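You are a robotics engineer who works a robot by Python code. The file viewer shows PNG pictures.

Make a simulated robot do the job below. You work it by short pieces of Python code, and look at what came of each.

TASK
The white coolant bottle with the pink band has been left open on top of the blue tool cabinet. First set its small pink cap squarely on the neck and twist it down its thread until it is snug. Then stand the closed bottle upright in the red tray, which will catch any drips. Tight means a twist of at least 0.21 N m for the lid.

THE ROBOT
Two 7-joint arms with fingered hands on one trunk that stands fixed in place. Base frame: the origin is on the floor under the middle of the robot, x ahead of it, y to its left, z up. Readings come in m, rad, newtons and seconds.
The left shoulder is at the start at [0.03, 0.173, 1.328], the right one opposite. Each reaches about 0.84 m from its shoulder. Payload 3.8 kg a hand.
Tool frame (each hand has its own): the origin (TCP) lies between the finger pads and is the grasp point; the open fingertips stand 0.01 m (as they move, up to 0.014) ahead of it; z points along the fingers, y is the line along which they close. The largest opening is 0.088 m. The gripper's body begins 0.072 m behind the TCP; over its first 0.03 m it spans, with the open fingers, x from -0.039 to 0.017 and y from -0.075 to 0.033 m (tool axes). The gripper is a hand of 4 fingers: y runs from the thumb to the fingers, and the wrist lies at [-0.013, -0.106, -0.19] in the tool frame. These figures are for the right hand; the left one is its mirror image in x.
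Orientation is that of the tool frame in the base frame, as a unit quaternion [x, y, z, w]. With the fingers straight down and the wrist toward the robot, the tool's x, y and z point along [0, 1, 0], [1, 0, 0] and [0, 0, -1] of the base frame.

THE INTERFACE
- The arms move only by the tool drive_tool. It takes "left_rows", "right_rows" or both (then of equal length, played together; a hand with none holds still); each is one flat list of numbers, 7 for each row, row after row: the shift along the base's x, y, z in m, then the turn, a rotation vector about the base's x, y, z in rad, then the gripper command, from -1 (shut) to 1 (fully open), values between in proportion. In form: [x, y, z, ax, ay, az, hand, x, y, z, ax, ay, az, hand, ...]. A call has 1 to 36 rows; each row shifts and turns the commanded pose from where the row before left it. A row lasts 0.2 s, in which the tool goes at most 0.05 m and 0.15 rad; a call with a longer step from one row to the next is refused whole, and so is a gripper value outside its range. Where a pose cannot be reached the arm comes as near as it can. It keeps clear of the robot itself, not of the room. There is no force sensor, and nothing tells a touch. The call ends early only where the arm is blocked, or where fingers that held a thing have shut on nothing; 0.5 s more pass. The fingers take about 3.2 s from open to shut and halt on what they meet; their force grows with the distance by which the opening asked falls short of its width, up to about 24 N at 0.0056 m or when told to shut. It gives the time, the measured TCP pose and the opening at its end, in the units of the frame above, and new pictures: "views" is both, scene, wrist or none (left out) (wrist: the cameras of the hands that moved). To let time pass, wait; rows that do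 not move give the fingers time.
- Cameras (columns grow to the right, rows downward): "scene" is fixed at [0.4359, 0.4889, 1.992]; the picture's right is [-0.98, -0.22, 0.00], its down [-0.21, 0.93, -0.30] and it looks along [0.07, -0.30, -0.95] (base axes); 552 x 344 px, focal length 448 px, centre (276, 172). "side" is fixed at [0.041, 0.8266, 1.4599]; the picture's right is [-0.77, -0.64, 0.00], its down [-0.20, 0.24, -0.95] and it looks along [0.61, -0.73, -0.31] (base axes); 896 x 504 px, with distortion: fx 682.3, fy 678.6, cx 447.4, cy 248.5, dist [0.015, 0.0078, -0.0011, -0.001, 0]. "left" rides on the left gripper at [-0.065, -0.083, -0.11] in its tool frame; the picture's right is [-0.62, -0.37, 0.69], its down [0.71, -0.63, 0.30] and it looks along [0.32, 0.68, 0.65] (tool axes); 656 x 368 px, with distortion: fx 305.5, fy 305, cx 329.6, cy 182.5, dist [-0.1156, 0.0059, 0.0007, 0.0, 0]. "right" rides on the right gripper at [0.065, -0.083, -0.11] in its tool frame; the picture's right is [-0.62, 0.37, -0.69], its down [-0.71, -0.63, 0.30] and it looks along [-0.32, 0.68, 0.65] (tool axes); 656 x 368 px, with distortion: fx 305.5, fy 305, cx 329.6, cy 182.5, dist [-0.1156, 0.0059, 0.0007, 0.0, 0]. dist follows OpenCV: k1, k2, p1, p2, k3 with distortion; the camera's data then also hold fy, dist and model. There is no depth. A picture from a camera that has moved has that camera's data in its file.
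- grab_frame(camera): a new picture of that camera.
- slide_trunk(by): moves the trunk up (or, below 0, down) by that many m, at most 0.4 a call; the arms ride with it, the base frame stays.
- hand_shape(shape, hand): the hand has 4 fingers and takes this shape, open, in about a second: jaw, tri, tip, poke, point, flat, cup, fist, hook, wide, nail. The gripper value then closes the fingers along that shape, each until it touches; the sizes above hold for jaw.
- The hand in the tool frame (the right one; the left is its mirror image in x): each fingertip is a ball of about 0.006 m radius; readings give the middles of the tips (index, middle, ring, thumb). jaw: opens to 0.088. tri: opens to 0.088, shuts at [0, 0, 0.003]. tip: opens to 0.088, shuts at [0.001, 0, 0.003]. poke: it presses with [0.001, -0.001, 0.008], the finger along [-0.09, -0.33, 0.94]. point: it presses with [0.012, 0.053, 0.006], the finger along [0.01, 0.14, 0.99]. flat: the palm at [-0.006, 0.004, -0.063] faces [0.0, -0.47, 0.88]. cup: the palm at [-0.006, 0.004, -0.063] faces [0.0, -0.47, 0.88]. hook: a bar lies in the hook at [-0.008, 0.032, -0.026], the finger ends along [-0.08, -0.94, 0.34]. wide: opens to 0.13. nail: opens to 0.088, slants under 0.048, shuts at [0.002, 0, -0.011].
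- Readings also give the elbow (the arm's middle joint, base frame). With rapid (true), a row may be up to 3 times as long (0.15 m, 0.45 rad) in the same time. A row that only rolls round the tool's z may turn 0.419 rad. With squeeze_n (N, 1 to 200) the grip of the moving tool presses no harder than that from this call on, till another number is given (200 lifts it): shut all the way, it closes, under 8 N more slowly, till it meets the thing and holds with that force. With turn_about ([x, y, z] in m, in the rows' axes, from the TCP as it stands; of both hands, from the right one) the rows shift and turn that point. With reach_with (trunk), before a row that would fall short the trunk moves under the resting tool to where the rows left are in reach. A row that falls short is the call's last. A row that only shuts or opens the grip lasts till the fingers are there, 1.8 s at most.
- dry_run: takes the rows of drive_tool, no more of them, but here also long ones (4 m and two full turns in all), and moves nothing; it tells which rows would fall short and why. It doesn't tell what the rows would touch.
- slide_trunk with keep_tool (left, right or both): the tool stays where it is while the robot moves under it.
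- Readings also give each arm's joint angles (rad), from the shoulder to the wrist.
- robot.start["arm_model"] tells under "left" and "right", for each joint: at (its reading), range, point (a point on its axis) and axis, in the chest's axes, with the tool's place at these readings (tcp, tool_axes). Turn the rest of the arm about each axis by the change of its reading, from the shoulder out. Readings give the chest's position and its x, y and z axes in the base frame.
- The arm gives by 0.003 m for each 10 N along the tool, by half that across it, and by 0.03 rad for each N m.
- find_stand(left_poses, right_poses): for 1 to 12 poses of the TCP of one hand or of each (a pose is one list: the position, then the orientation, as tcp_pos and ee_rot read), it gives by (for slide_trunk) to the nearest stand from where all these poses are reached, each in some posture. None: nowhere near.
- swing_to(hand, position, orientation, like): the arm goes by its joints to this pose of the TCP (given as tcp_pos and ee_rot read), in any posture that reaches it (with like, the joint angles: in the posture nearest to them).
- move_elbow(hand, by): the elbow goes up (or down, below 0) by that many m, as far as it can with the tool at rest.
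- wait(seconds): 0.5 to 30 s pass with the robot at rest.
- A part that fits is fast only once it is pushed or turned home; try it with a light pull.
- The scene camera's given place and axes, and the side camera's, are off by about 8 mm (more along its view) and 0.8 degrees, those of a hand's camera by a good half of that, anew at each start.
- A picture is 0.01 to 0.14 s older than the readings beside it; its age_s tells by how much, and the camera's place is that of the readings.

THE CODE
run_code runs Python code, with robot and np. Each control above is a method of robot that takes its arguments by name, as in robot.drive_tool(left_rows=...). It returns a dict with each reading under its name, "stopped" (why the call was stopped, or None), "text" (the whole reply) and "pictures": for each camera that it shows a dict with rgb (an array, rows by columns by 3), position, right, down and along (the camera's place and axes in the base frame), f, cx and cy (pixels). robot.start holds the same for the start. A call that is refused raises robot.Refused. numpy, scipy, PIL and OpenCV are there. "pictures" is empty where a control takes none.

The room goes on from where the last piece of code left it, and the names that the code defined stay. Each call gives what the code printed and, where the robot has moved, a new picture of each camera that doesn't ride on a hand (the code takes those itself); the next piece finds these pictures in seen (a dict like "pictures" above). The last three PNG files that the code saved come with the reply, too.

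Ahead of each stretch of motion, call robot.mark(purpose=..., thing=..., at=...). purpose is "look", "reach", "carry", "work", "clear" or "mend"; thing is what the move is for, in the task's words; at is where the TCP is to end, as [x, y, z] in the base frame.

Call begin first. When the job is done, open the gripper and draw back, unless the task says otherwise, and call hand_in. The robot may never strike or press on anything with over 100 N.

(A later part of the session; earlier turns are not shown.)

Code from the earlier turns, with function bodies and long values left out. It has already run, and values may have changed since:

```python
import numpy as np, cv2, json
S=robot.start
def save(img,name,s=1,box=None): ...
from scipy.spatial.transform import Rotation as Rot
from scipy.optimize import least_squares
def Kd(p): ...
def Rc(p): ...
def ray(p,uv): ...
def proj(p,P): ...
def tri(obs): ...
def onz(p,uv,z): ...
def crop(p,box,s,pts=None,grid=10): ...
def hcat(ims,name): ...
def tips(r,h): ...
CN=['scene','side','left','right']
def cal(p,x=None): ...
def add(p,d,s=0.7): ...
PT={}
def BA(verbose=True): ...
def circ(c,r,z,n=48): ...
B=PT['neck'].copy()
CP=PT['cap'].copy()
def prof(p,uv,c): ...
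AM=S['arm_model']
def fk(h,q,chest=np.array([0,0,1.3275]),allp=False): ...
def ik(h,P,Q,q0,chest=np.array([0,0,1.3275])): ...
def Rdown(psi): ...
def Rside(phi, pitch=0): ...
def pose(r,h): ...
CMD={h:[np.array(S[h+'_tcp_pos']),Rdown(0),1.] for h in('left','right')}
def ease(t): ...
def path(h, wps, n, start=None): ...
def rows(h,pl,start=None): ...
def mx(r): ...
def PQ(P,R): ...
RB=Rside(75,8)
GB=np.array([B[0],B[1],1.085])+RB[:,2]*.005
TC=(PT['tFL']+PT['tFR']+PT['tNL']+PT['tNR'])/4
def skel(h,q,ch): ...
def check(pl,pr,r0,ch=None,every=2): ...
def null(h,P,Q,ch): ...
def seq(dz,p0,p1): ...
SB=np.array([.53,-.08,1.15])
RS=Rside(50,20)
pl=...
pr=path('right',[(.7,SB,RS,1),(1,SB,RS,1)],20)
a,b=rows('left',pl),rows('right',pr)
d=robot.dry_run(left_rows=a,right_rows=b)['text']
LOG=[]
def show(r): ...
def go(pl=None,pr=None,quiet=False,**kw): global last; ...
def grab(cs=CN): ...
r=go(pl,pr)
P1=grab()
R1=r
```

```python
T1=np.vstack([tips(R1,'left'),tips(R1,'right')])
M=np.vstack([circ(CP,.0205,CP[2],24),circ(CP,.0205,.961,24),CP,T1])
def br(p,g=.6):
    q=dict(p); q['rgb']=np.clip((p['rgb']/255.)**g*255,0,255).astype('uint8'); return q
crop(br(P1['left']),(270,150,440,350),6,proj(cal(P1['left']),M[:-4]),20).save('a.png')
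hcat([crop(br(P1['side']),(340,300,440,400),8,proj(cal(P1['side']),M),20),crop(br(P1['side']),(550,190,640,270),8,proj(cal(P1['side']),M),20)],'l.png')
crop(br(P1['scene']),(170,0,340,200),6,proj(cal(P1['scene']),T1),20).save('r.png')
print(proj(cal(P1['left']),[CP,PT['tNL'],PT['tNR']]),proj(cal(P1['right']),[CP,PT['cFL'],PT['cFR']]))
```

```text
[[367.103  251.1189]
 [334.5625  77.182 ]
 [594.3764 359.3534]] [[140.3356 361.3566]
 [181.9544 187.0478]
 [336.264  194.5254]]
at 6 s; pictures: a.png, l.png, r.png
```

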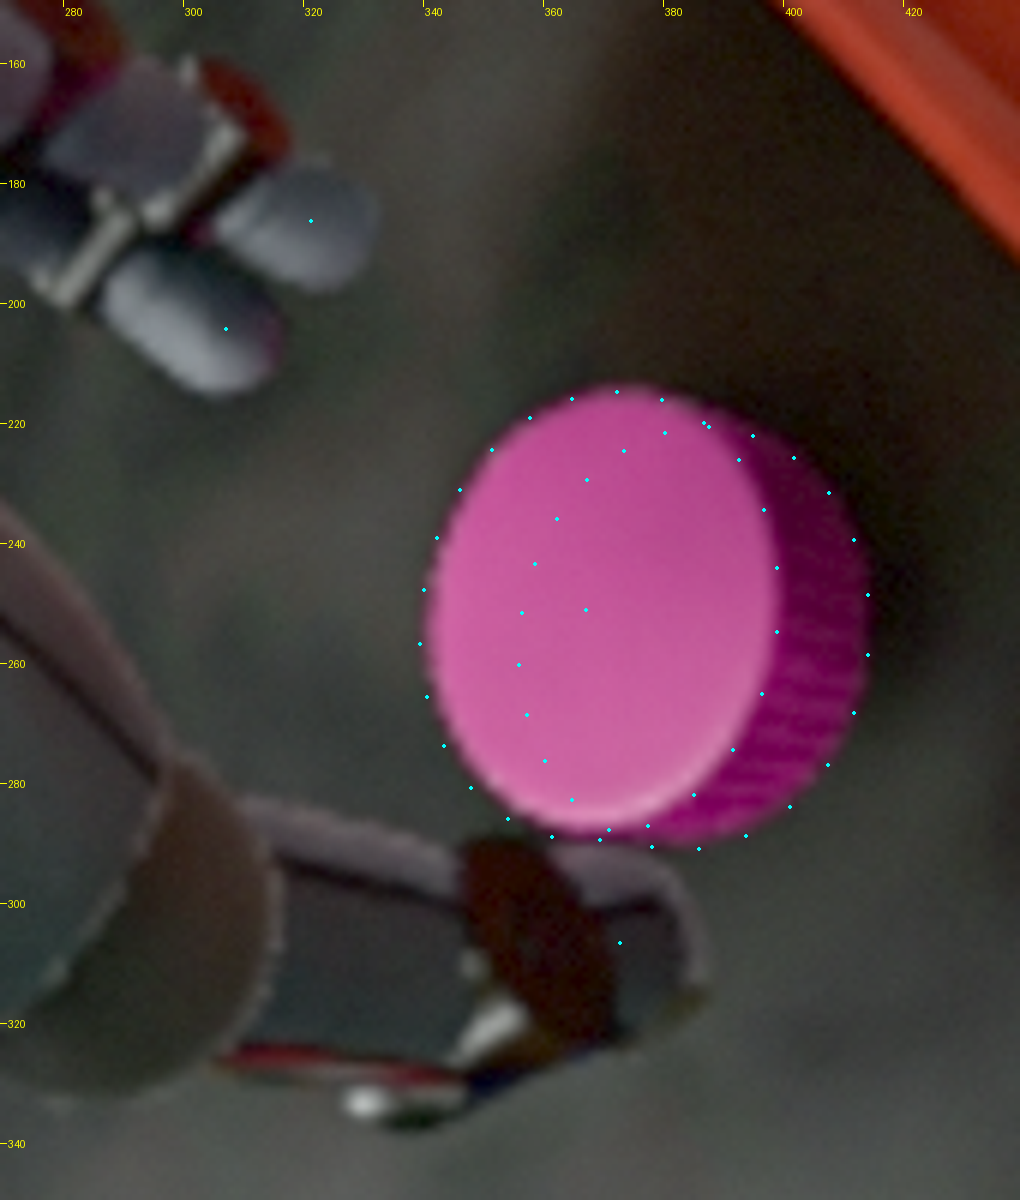

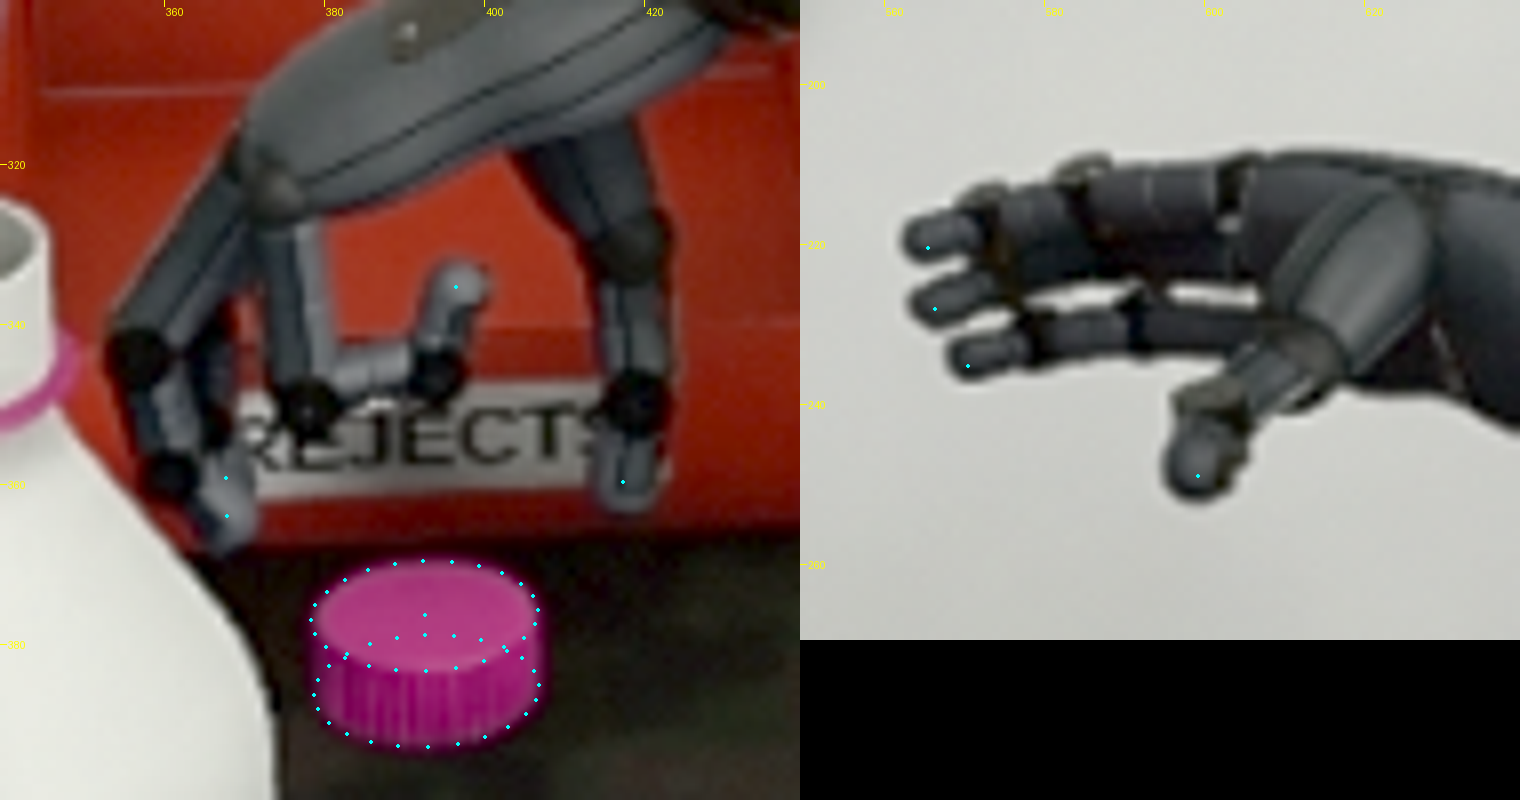

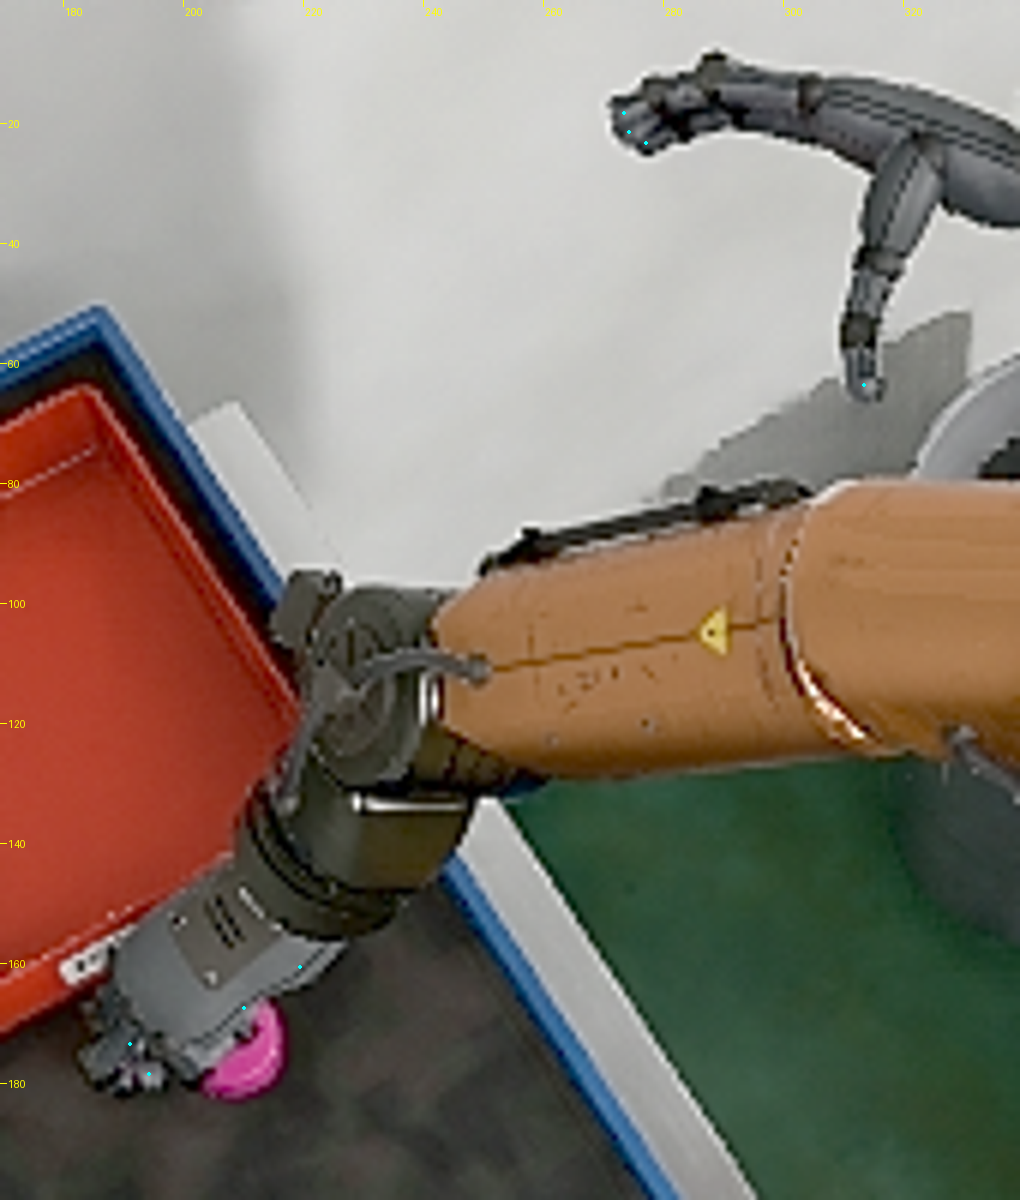

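```python
G=np.array([.6603,.1954,.9733])
pl=path('left',[(1,G,Rdown(45),.2)],5)
r=go(pl)
P,_=pose(r,'left'); assert np.linalg.norm(P-[.661,.1943,.9726])<.002,P
r=go([(G,Rdown(45),-1)],squeeze_n=15)
P2=grab(); R2=r
M=np.vstack([circ(CP,.0205,CP[2],24),circ(CP,.0205,.961,24),CP,tips(r,'left')])
hcat([crop(br(P2['left']),(260,150,430,350),5,proj(cal(P2['left']),M),20),crop(br(P2['side']),(350,320,440,410),9,proj(cal(P2['side']),M),20)],'a.png')
```

```text
t 7.9 stopped None chest [0.0, 0.0008, 1.327]
left [0.6607 0.1945 0.9727] err mm [ 0.4 -0.9 -0.6] rot [ 0.0008  0.0018 -0.0031] gap 0.0545 q [-0.133, 1.393, -0.318, 1.051, -1.126, 0.56, 1.778] elbow [0.3525, 0.1505, 1.3619]
   tips [[-0.0081, 0.0318, 0.0029], [0.0078, 0.033, 0.0032], [0.0213, -0.0061, -0.0466], [0.0001, -0.0334, 0.0027]]
right [ 0.5297 -0.0787  1.149 ] err mm [-0.3  1.3 -1. ] rot [-0.0038  0.0005 -0.0003] gap 0.1294 q [-0.609, 1.121, -0.721, 2.272, -0.075, -1.344, 1.655] elbow [0.2892, -0.0714, 1.4903]
   tips [[0.0047, 0.0709, -0.0132], [-0.0086, 0.071, -0.0108], [-0.0232, 0.0707, -0.0138], [0.0006, -0.0701, -0.0135]]
t 9.6 stopped None chest [0.0, 0.0008, 1.327]
left [0.6606 0.1945 0.9728] err mm [ 0.3 -0.9 -0.5] rot [ 0.0008  0.0018 -0.0031] gap 0.0301 q [-0.133, 1.393, -0.319, 1.051, -1.127, 0.56, 1.78] elbow [0.3525, 0.1505, 1.3619]
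   tips [[-0.0083, 0.0207, 0.0039], [0.0064, 0.0202, 0.0028], [0.021, -0.006, -0.0503], [0.0001, -0.0236, 0.0016]]
right [ 0.5296 -0.0787  1.149 ] err mm [-0.4  1.3 -1. ] rot [-0.0038  0.0005 -0.0003] gap 0.1294 q [-0.609, 1.121, -0.721, 2.272, -0.075, -1.344, 1.655] elbow [0.2914, -0.0686, 1.488]
   tips [[0.0047, 0.0709, -0.0132], [-0.0086, 0.071, -0.0108], [-0.0232, 0.0707, -0.0138], [0.0006, -0.0701, -0.0135]]
at 10 s; pictures: scene, side, a.png
```

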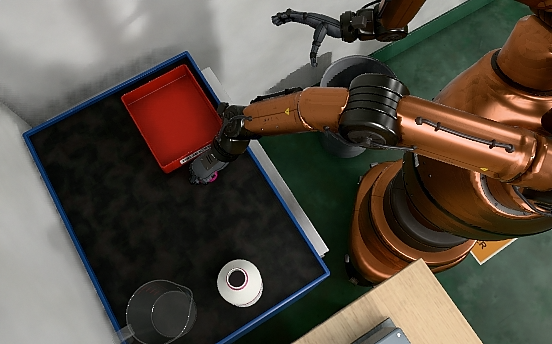

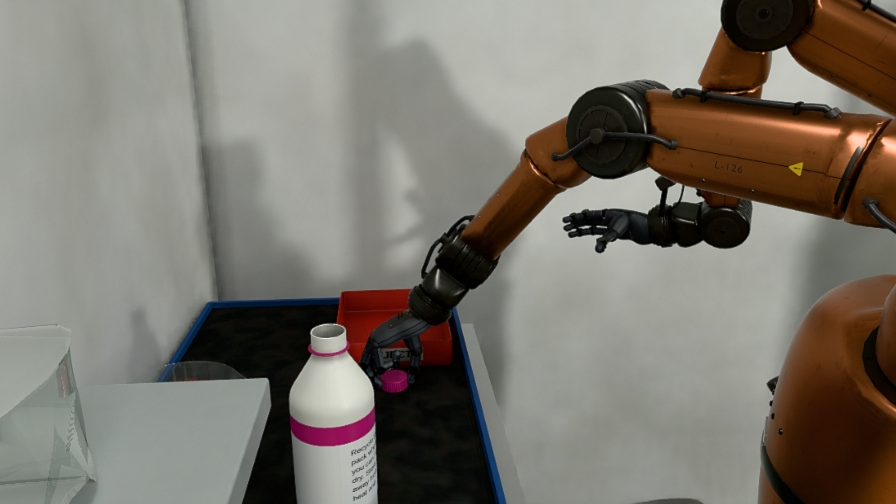

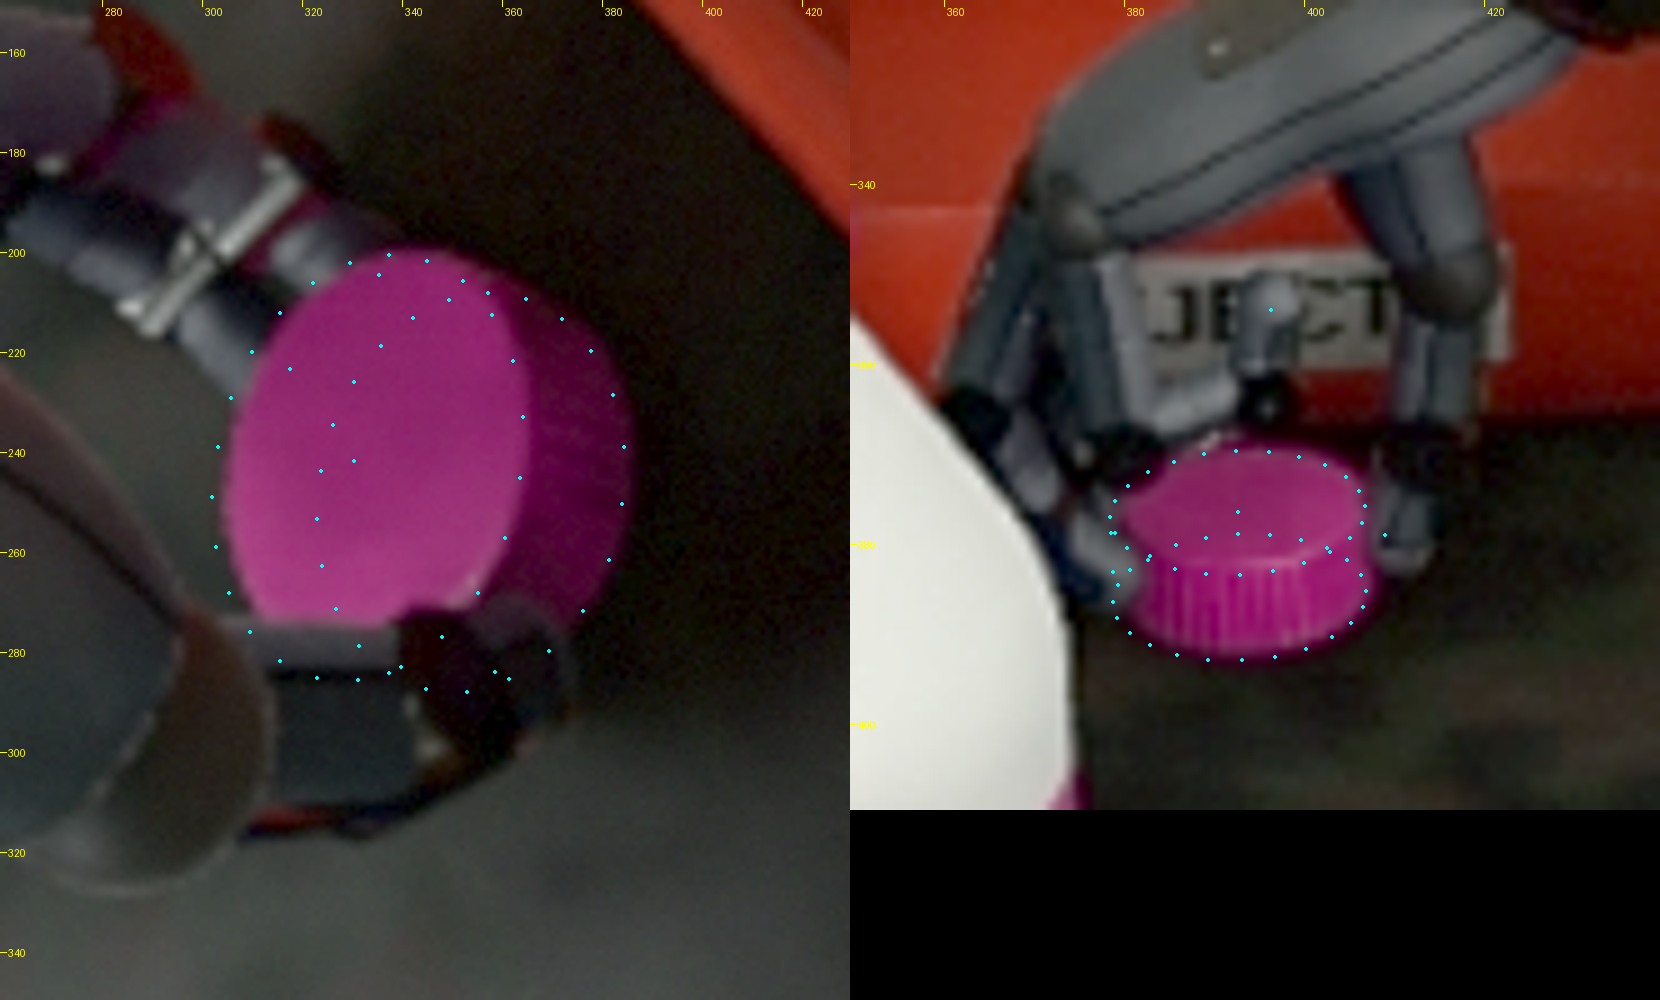

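```python
r=robot.grab_frame(camera='left'); print(r['text'][:900])
print(robot.dry_run(left_rows=[0,0,0,0,0,0,-1])['text'])
P2=grab()
hcat([crop(br(P2['left']),(260,150,430,350),5,None,20),crop(br(P2['side']),(360,350,430,410),12,None,20)],'a.png')
N0=np.array([B[0],B[1],1.205])
pl=path('left',[(.3,G+[-.004,.008,.13],Rdown(55),-1),(.55,[.615,.27,1.205],Rdown(82),-1),(.85,[B[0]+.008,B[1]-.014,1.222],Rdown(120),-1),(1,N0,Rdown(130),-1)],30)
pr=path('right',[(.22,SB,RS,1),(.5,[.51,.10,1.125],Rside(62,14),1),(.8,GB-RB[:,2]*.115,RB,1),(1,GB,RB,1)],30)
a,b=rows('left',pl),rows('right',pr); print(mx(a),mx(b)); check(pl,pr,last)
print(robot.dry_run(left_rows=a,right_rows=b)['text'])
```

```text
taken
every row is in reach
left fingertips at the last pose, as now bent (base frame): [[0.681, 0.204, 0.969], [0.67, 0.213, 0.97], [0.641, 0.205, 1.024], [0.643, 0.177, 0.971]]
(np.float64(0.03), np.float64(0.094)) (np.float64(0.037), np.float64(0.036))
0 [0.66  0.195 0.98 ] [ 0.53 -0.08  1.15] gap 0.104 (1, 4) 0.0 0.0 [-0.6   1.12 -0.72  2.27 -0.08 -1.35  1.66]
2 [0.66  0.196 0.999] [ 0.53 -0.08  1.15] gap 0.108 (1, 4) 0.0 0.0 [-0.6   1.12 -0.72  2.27 -0.08 -1.35  1.66]
4 [0.66  0.197 1.022] [ 0.53 -0.08  1.15] gap 0.114 (1, 4) 0.0 0.0 [-0.6   1.12 -0.72  2.27 -0.08 -1.35  1.66]
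6 [0.659 0.198 1.051] [ 0.53 -0.08  1.15] gap 0.115 (0, 0) 0.0 0.0 [-0.6   1.12 -0.72  2.27 -0.08 -1.35  1.66]
8 [0.657 0.201 1.082] [ 0.53  -0.076  1.149] gap 0.111 (0, 0) 0.0 0.0 [-0.6   1.13 -0.72  2.26 -0.1  -1.36  1.66]
10 [0.655 0.206 1.117] [ 0.525 -0.037  1.144] gap 0.093 (0, 0) 0.0 0.0 [-0.63  1.17 -0.66  2.24 -0.07 -1.39  1.66]
12 [0.644 0.224 1.159] [0.518 0.031 1.134] gap 0.064 (0, 0) 0.0 0.0 [-0.7   1.23 -0.56  2.17  0.03 -1.38  1.62]
14 [0.626 0.253 1.195] [0.51  0.1   1.125] gap 0.044 (0, 0) 0.0 0.0 [-0.77  1.3  -0.47  2.07  0.11 -1.35  1.59]
16 [0.606 0.285 1.209] [0.502 0.164 1.118] gap 0.031 (0, 0) 0.0 0.0 [-0.82  1.36 -0.4   1.95  0.17 -1.3   1.55]
18 [0.575 0.332 1.215] [0.493 0.231 1.111] gap 0.027 (0, 0) 0.0 0.0 [-0.87  1.44 -0.34  1.79  0.21 -1.23  1.51]
20 [0.544 0.38  1.22 ] [0.486 0.292 1.104] gap 0.027 (0, 0) 0.0 0.0 [-0.91  1.52 -0.29  1.61  0.23 -1.15  1.48]
22 [0.525 0.411 1.222] [0.486 0.34  1.098] gap 0.029 (0, 0) 0.0 0.0 [-0.93  1.6  -0.27  1.42  0.26 -1.06  1.44]
24 [0.518 0.422 1.22 ] [0.492 0.378 1.093] gap 0.027 (0, 0) 0.0 0.0 [-0.94  1.68 -0.25  1.22  0.32 -0.94  1.37]
26 [0.515 0.428 1.214] [0.502 0.407 1.089] gap 0.035 (0, 0) 0.0 0.0 [-0.93  1.77 -0.24  1.    0.38 -0.83  1.29]
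28 [0.513 0.43  1.208] [0.511 0.428 1.086] gap 0.049 (0, 0) 0.0 0.0 [-0.91  1.86 -0.24  0.79  0.43 -0.72  1.21]
29 [0.513 0.431 1.205] [0.515 0.435 1.084] gap 0.056 (0, 0) 0.0 0.0 [-0.9   1.91 -0.24  0.69  0.46 -0.68  1.17]
every row is in reach
left fingertips at the last pose, as now bent (base frame): [[0.506, 0.451, 1.201], [0.495, 0.44, 1.202], [0.501, 0.411, 1.256], [0.529, 0.411, 1.203]]
right fingertips at the last pose, as now bent (base frame): [[0.579, 0.406, 1.091], [0.579, 0.406, 1.077], [0.578, 0.402, 1.063], [0.443, 0.442, 1.086]]
at 10 s; pictures: scene, side, a.png
```

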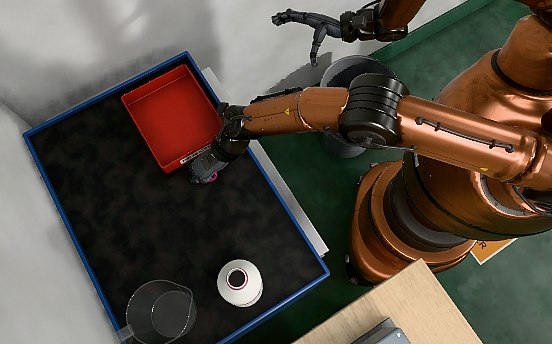

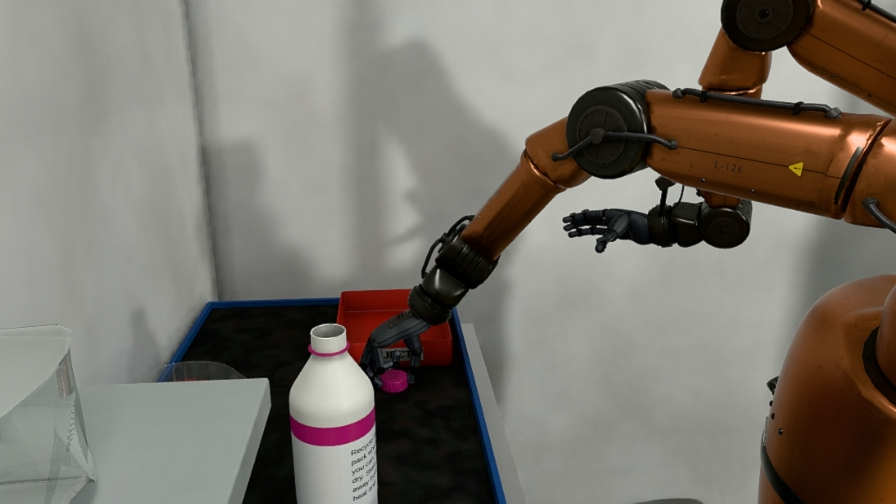

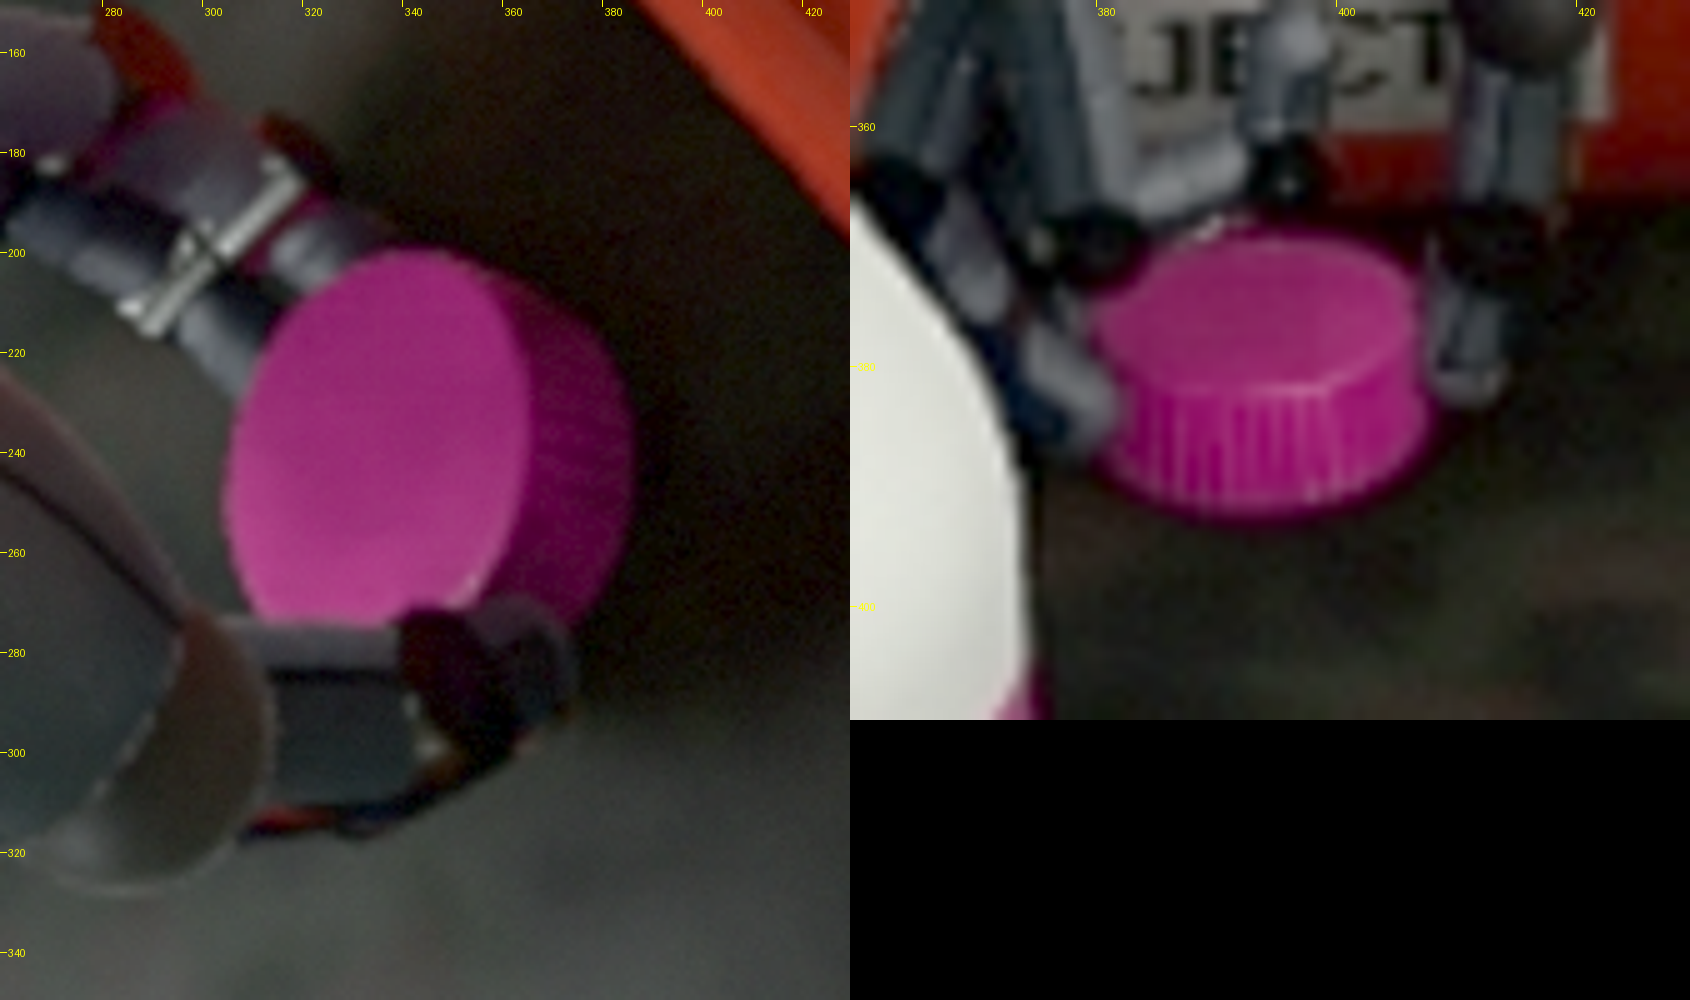

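```python
pr=path('right',[(.22,SB,RS,1),(.5,[.51,.10,1.125],Rside(62,14),1),(.8,GB-RB[:,2]*.115,RB,1),(1,GB,RB,1)],30)
pr=[(p,R,g) for (p,R,_),g in zip(pr,[1]*26+[.93,.85,.75,.65])]
robot.mark(purpose='carry',thing='small pink cap',at=[float(x) for x in N0])
r=go(pl,pr)
P3=grab(); R3=r
save(br(P3['left'],.8)['rgb'],'l.png',2); save(br(P3['right'],.8)['rgb'],'r.png',2)
crop(br(P3['side'],.8),(250,230,470,490),4,proj(cal(P3['side']),np.vstack([circ(B,.0171,B[2],24),tips(r,'left'),tips(r,'right')])),20).save('a.png')
```

```text
t 16.2 stopped None chest [-0.0002, 0.0009, 1.327]
left [0.5141 0.4296 1.2032] err mm [ 0.7 -1.  -1.8] rot [-0.0012 -0.0026 -0.004 ] gap 0.0295 q [0.028, 0.885, -0.442, 1.065, -0.59, 1.44, 2.138] elbow [0.2983, 0.2579, 1.4879]
   tips [[-0.0069, 0.0213, 0.0032], [0.0064, 0.0202, 0.0028], [0.0206, -0.0042, -0.0546], [-0.0012, -0.0253, 0.0033]]
right [0.5144 0.4385 1.0838] err mm [-0.2  3.2 -0.5] rot [-0.     -0.0025 -0.0034] gap 0.1082 q [-0.899, 1.918, -0.225, 0.665, 0.475, -0.672, 1.143] elbow [0.2161, 0.0836, 1.2699]
   tips [[0.0045, 0.0577, -0.003], [-0.0089, 0.059, -0.0018], [-0.0233, 0.0597, -0.0052], [0.0004, -0.0587, -0.003]]
at 16 s; pictures: scene, side, l.png, r.png, a.png
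```

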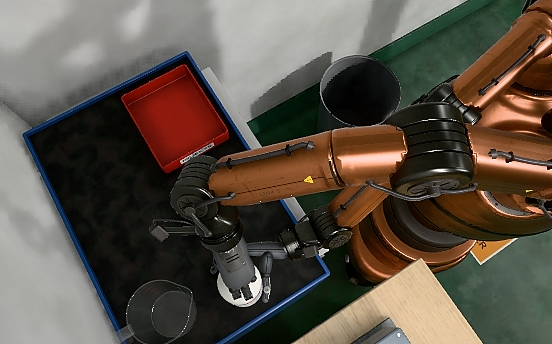

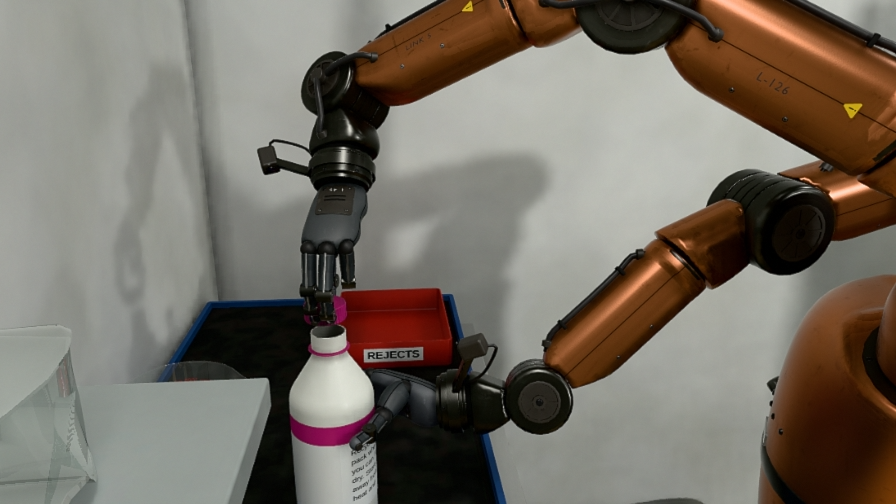

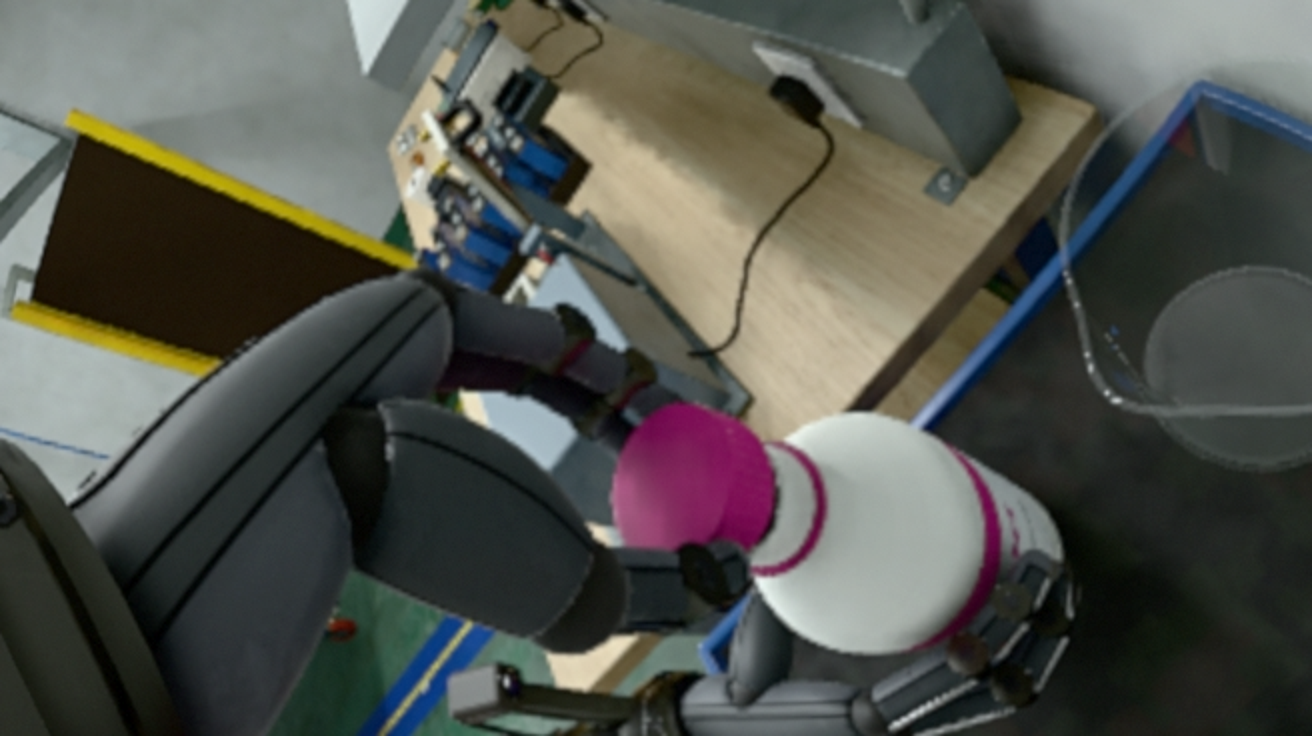

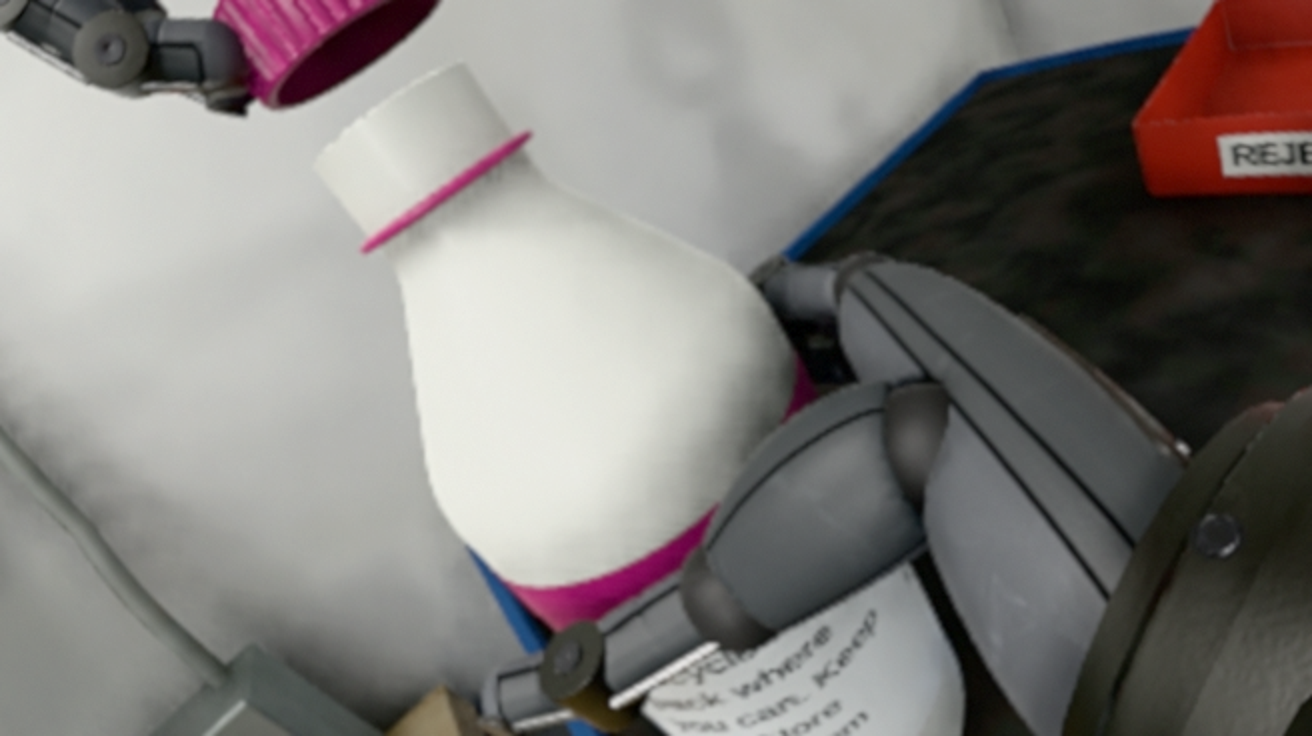

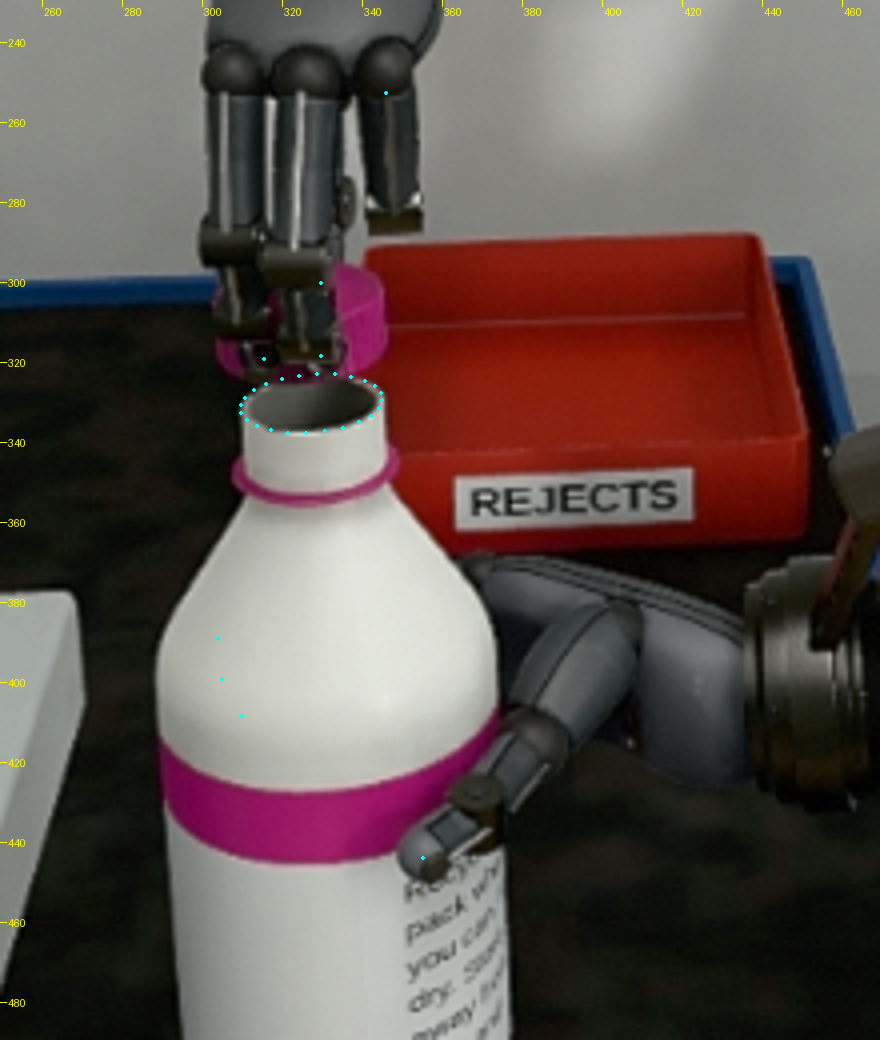

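```python
robot.mark(purpose='reach',thing='white coolant bottle',at=[float(x) for x in GB])
r=go(None,[(GB,RB,-1)],squeeze_n=7.5)
P4=grab(); R4=r
def bmodel(b): return np.vstack([circ(b,.0171,b[2],24),circ(b,.0203,b[2]-.017,24),circ(b,.0425,1.0965,48)])
M=bmodel(B)
hcat([crop(br(P3['right'],.9),(80,0,420,368),2,proj(cal(P3['right']),M),0),crop(br(P4['right'],.9),(80,0,420,368),2,proj(cal(P4['right']),M),0)],'r.png')
hcat([crop(br(P3['left'],.8),(290,180,560,368),3,proj(cal(P3['left']),M),0),crop(br(P4['left'],.8),(290,180,560,368),3,proj(cal(P4['left']),M),0)],'l.png')
crop(br(P4['side'],.8),(250,270,470,500),4,proj(cal(P4['side']),M),20).save('a.png')
```

```text
t 18.1 stopped None chest [-0.0001, 0.001, 1.3269]
left [0.5142 0.4297 1.2032] err mm [ 0.8 -0.9 -1.8] rot [-0.0012 -0.0026 -0.004 ] gap 0.0295 q [0.028, 0.885, -0.442, 1.065, -0.59, 1.44, 2.138] elbow [0.2983, 0.2579, 1.4879]
   tips [[-0.0069, 0.0213, 0.0032], [0.0064, 0.0202, 0.0028], [0.0206, -0.0042, -0.0546], [-0.0012, -0.0253, 0.0033]]
right [0.5141 0.4382 1.0834] err mm [-0.5  2.9 -0.9] rot [-0.0012 -0.0034 -0.0044] gap 0.0808 q [-0.901, 1.918, -0.227, 0.67, 0.475, -0.675, 1.145] elbow [0.2165, 0.0849, 1.2699]
   tips [[0.0052, 0.0484, 0.0022], [-0.009, 0.0437, 0.0037], [-0.0225, 0.0433, -0.0007], [-0.0003, -0.0484, 0.0009]]
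at 18 s; pictures: scene, side, r.png, l.png, a.png
```

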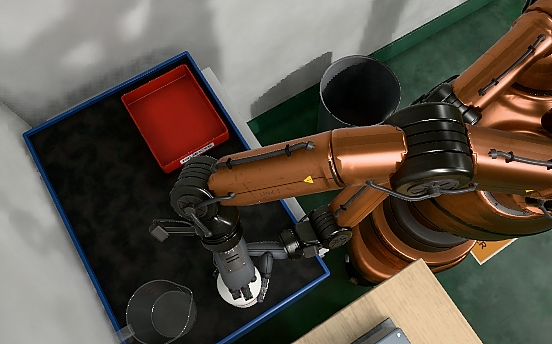

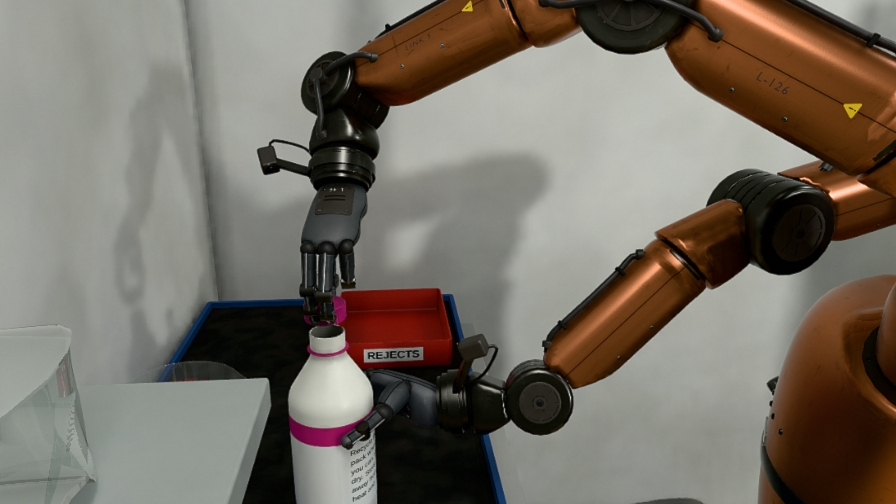

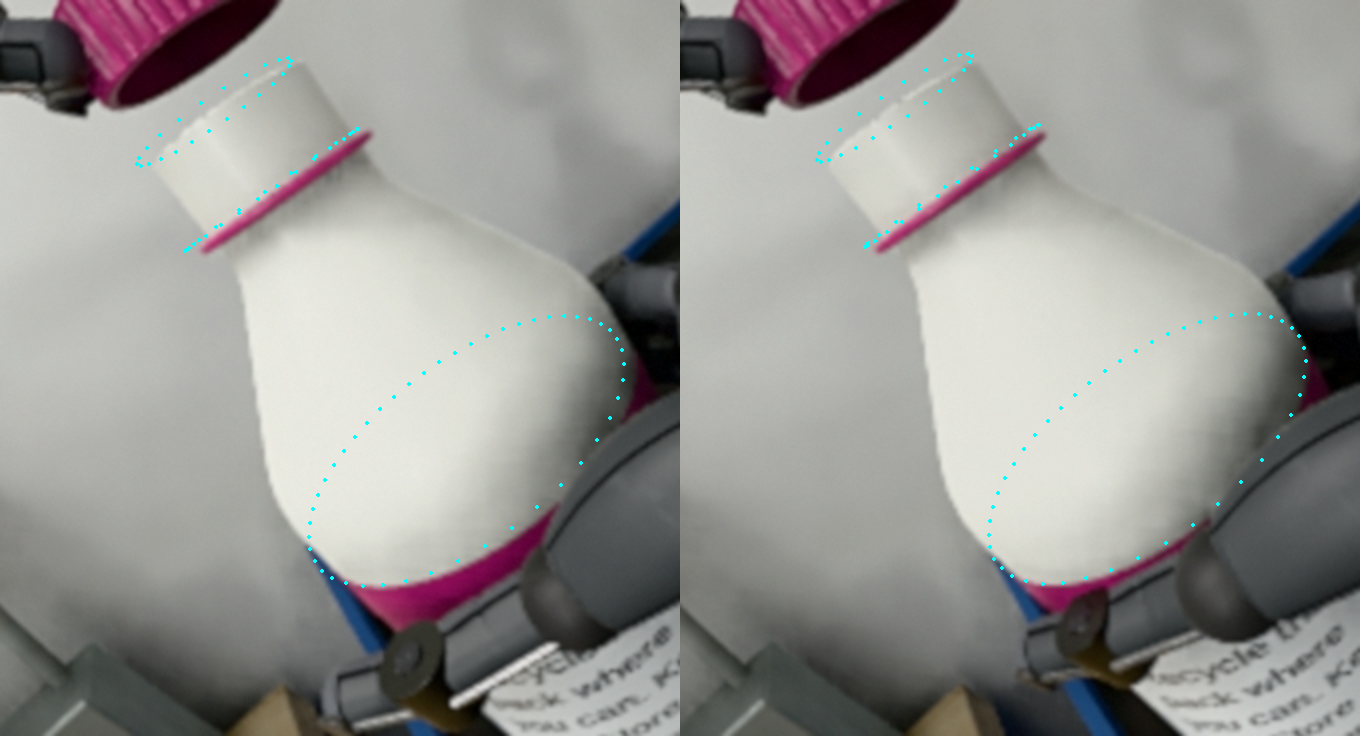

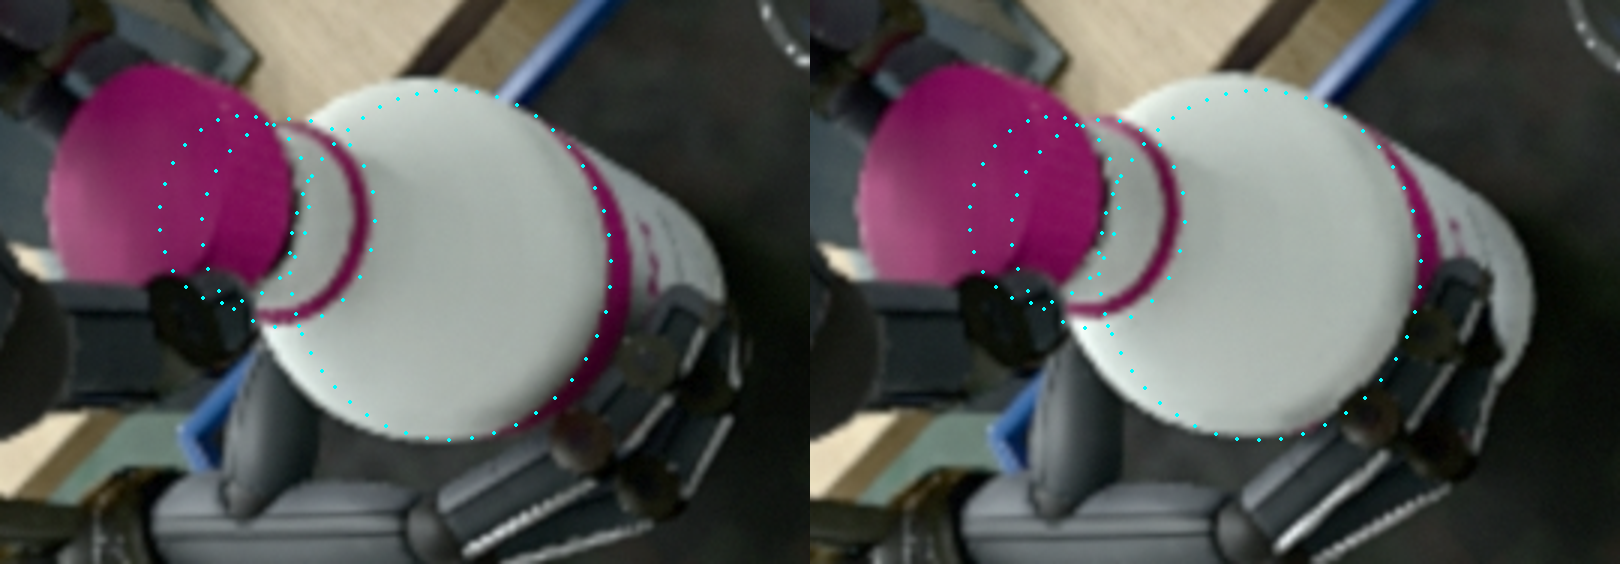

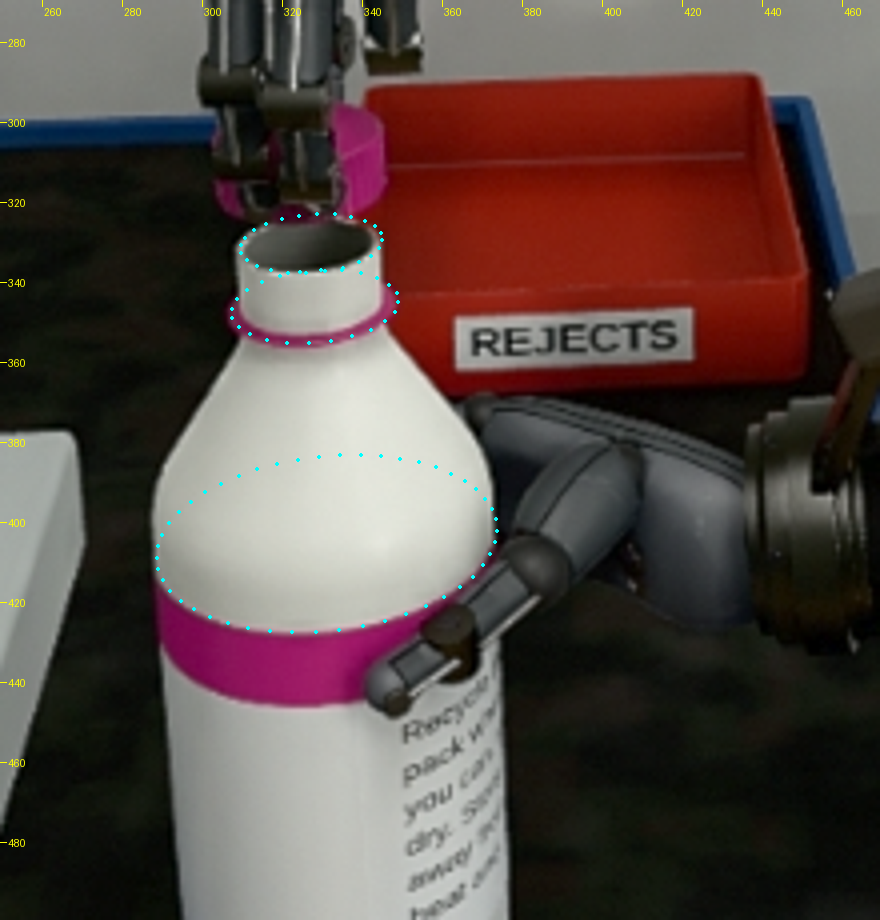

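```python
r=go(None,[(GB,RB,-1)],squeeze_n=18)
P5=grab(); R5=r
crop(br(P5['right'],1.3),(80,0,300,150),6,None,20).save('r.png')
crop(br(P5['left'],.7),(295,190,425,300),9,None,10).save('l.png')
crop(br(P5['side'],.8),(290,285,365,365),12,proj(cal(P5['side']),bmodel(B)),10).save('a.png')
```

```text
t 18.8 stopped None chest [-0.0001, 0.0009, 1.327]
left [0.5142 0.4296 1.2033] err mm [ 0.8 -1.  -1.7] rot [-0.0012 -0.0026 -0.004 ] gap 0.0295 q [0.028, 0.885, -0.442, 1.065, -0.59, 1.44, 2.138] elbow [0.2983, 0.2579, 1.4879]
   tips [[-0.0069, 0.0213, 0.0032], [0.0064, 0.0202, 0.0028], [0.0206, -0.0042, -0.0546], [-0.0012, -0.0253, 0.0033]]
right [0.5154 0.4377 1.083 ] err mm [ 0.8  2.4 -1.3] rot [ 0.0002 -0.0077 -0.0062] gap 0.0793 q [-0.901, 1.916, -0.227, 0.67, 0.473, -0.677, 1.145] elbow [0.2167, 0.0853, 1.2725]
   tips [[0.0052, 0.0484, 0.0022], [-0.0101, 0.0425, 0.0034], [-0.0234, 0.043, 0.0008], [-0.0008, -0.0476, 0.0021]]
at 19 s; pictures: scene, side, r.png, l.png, a.png
```

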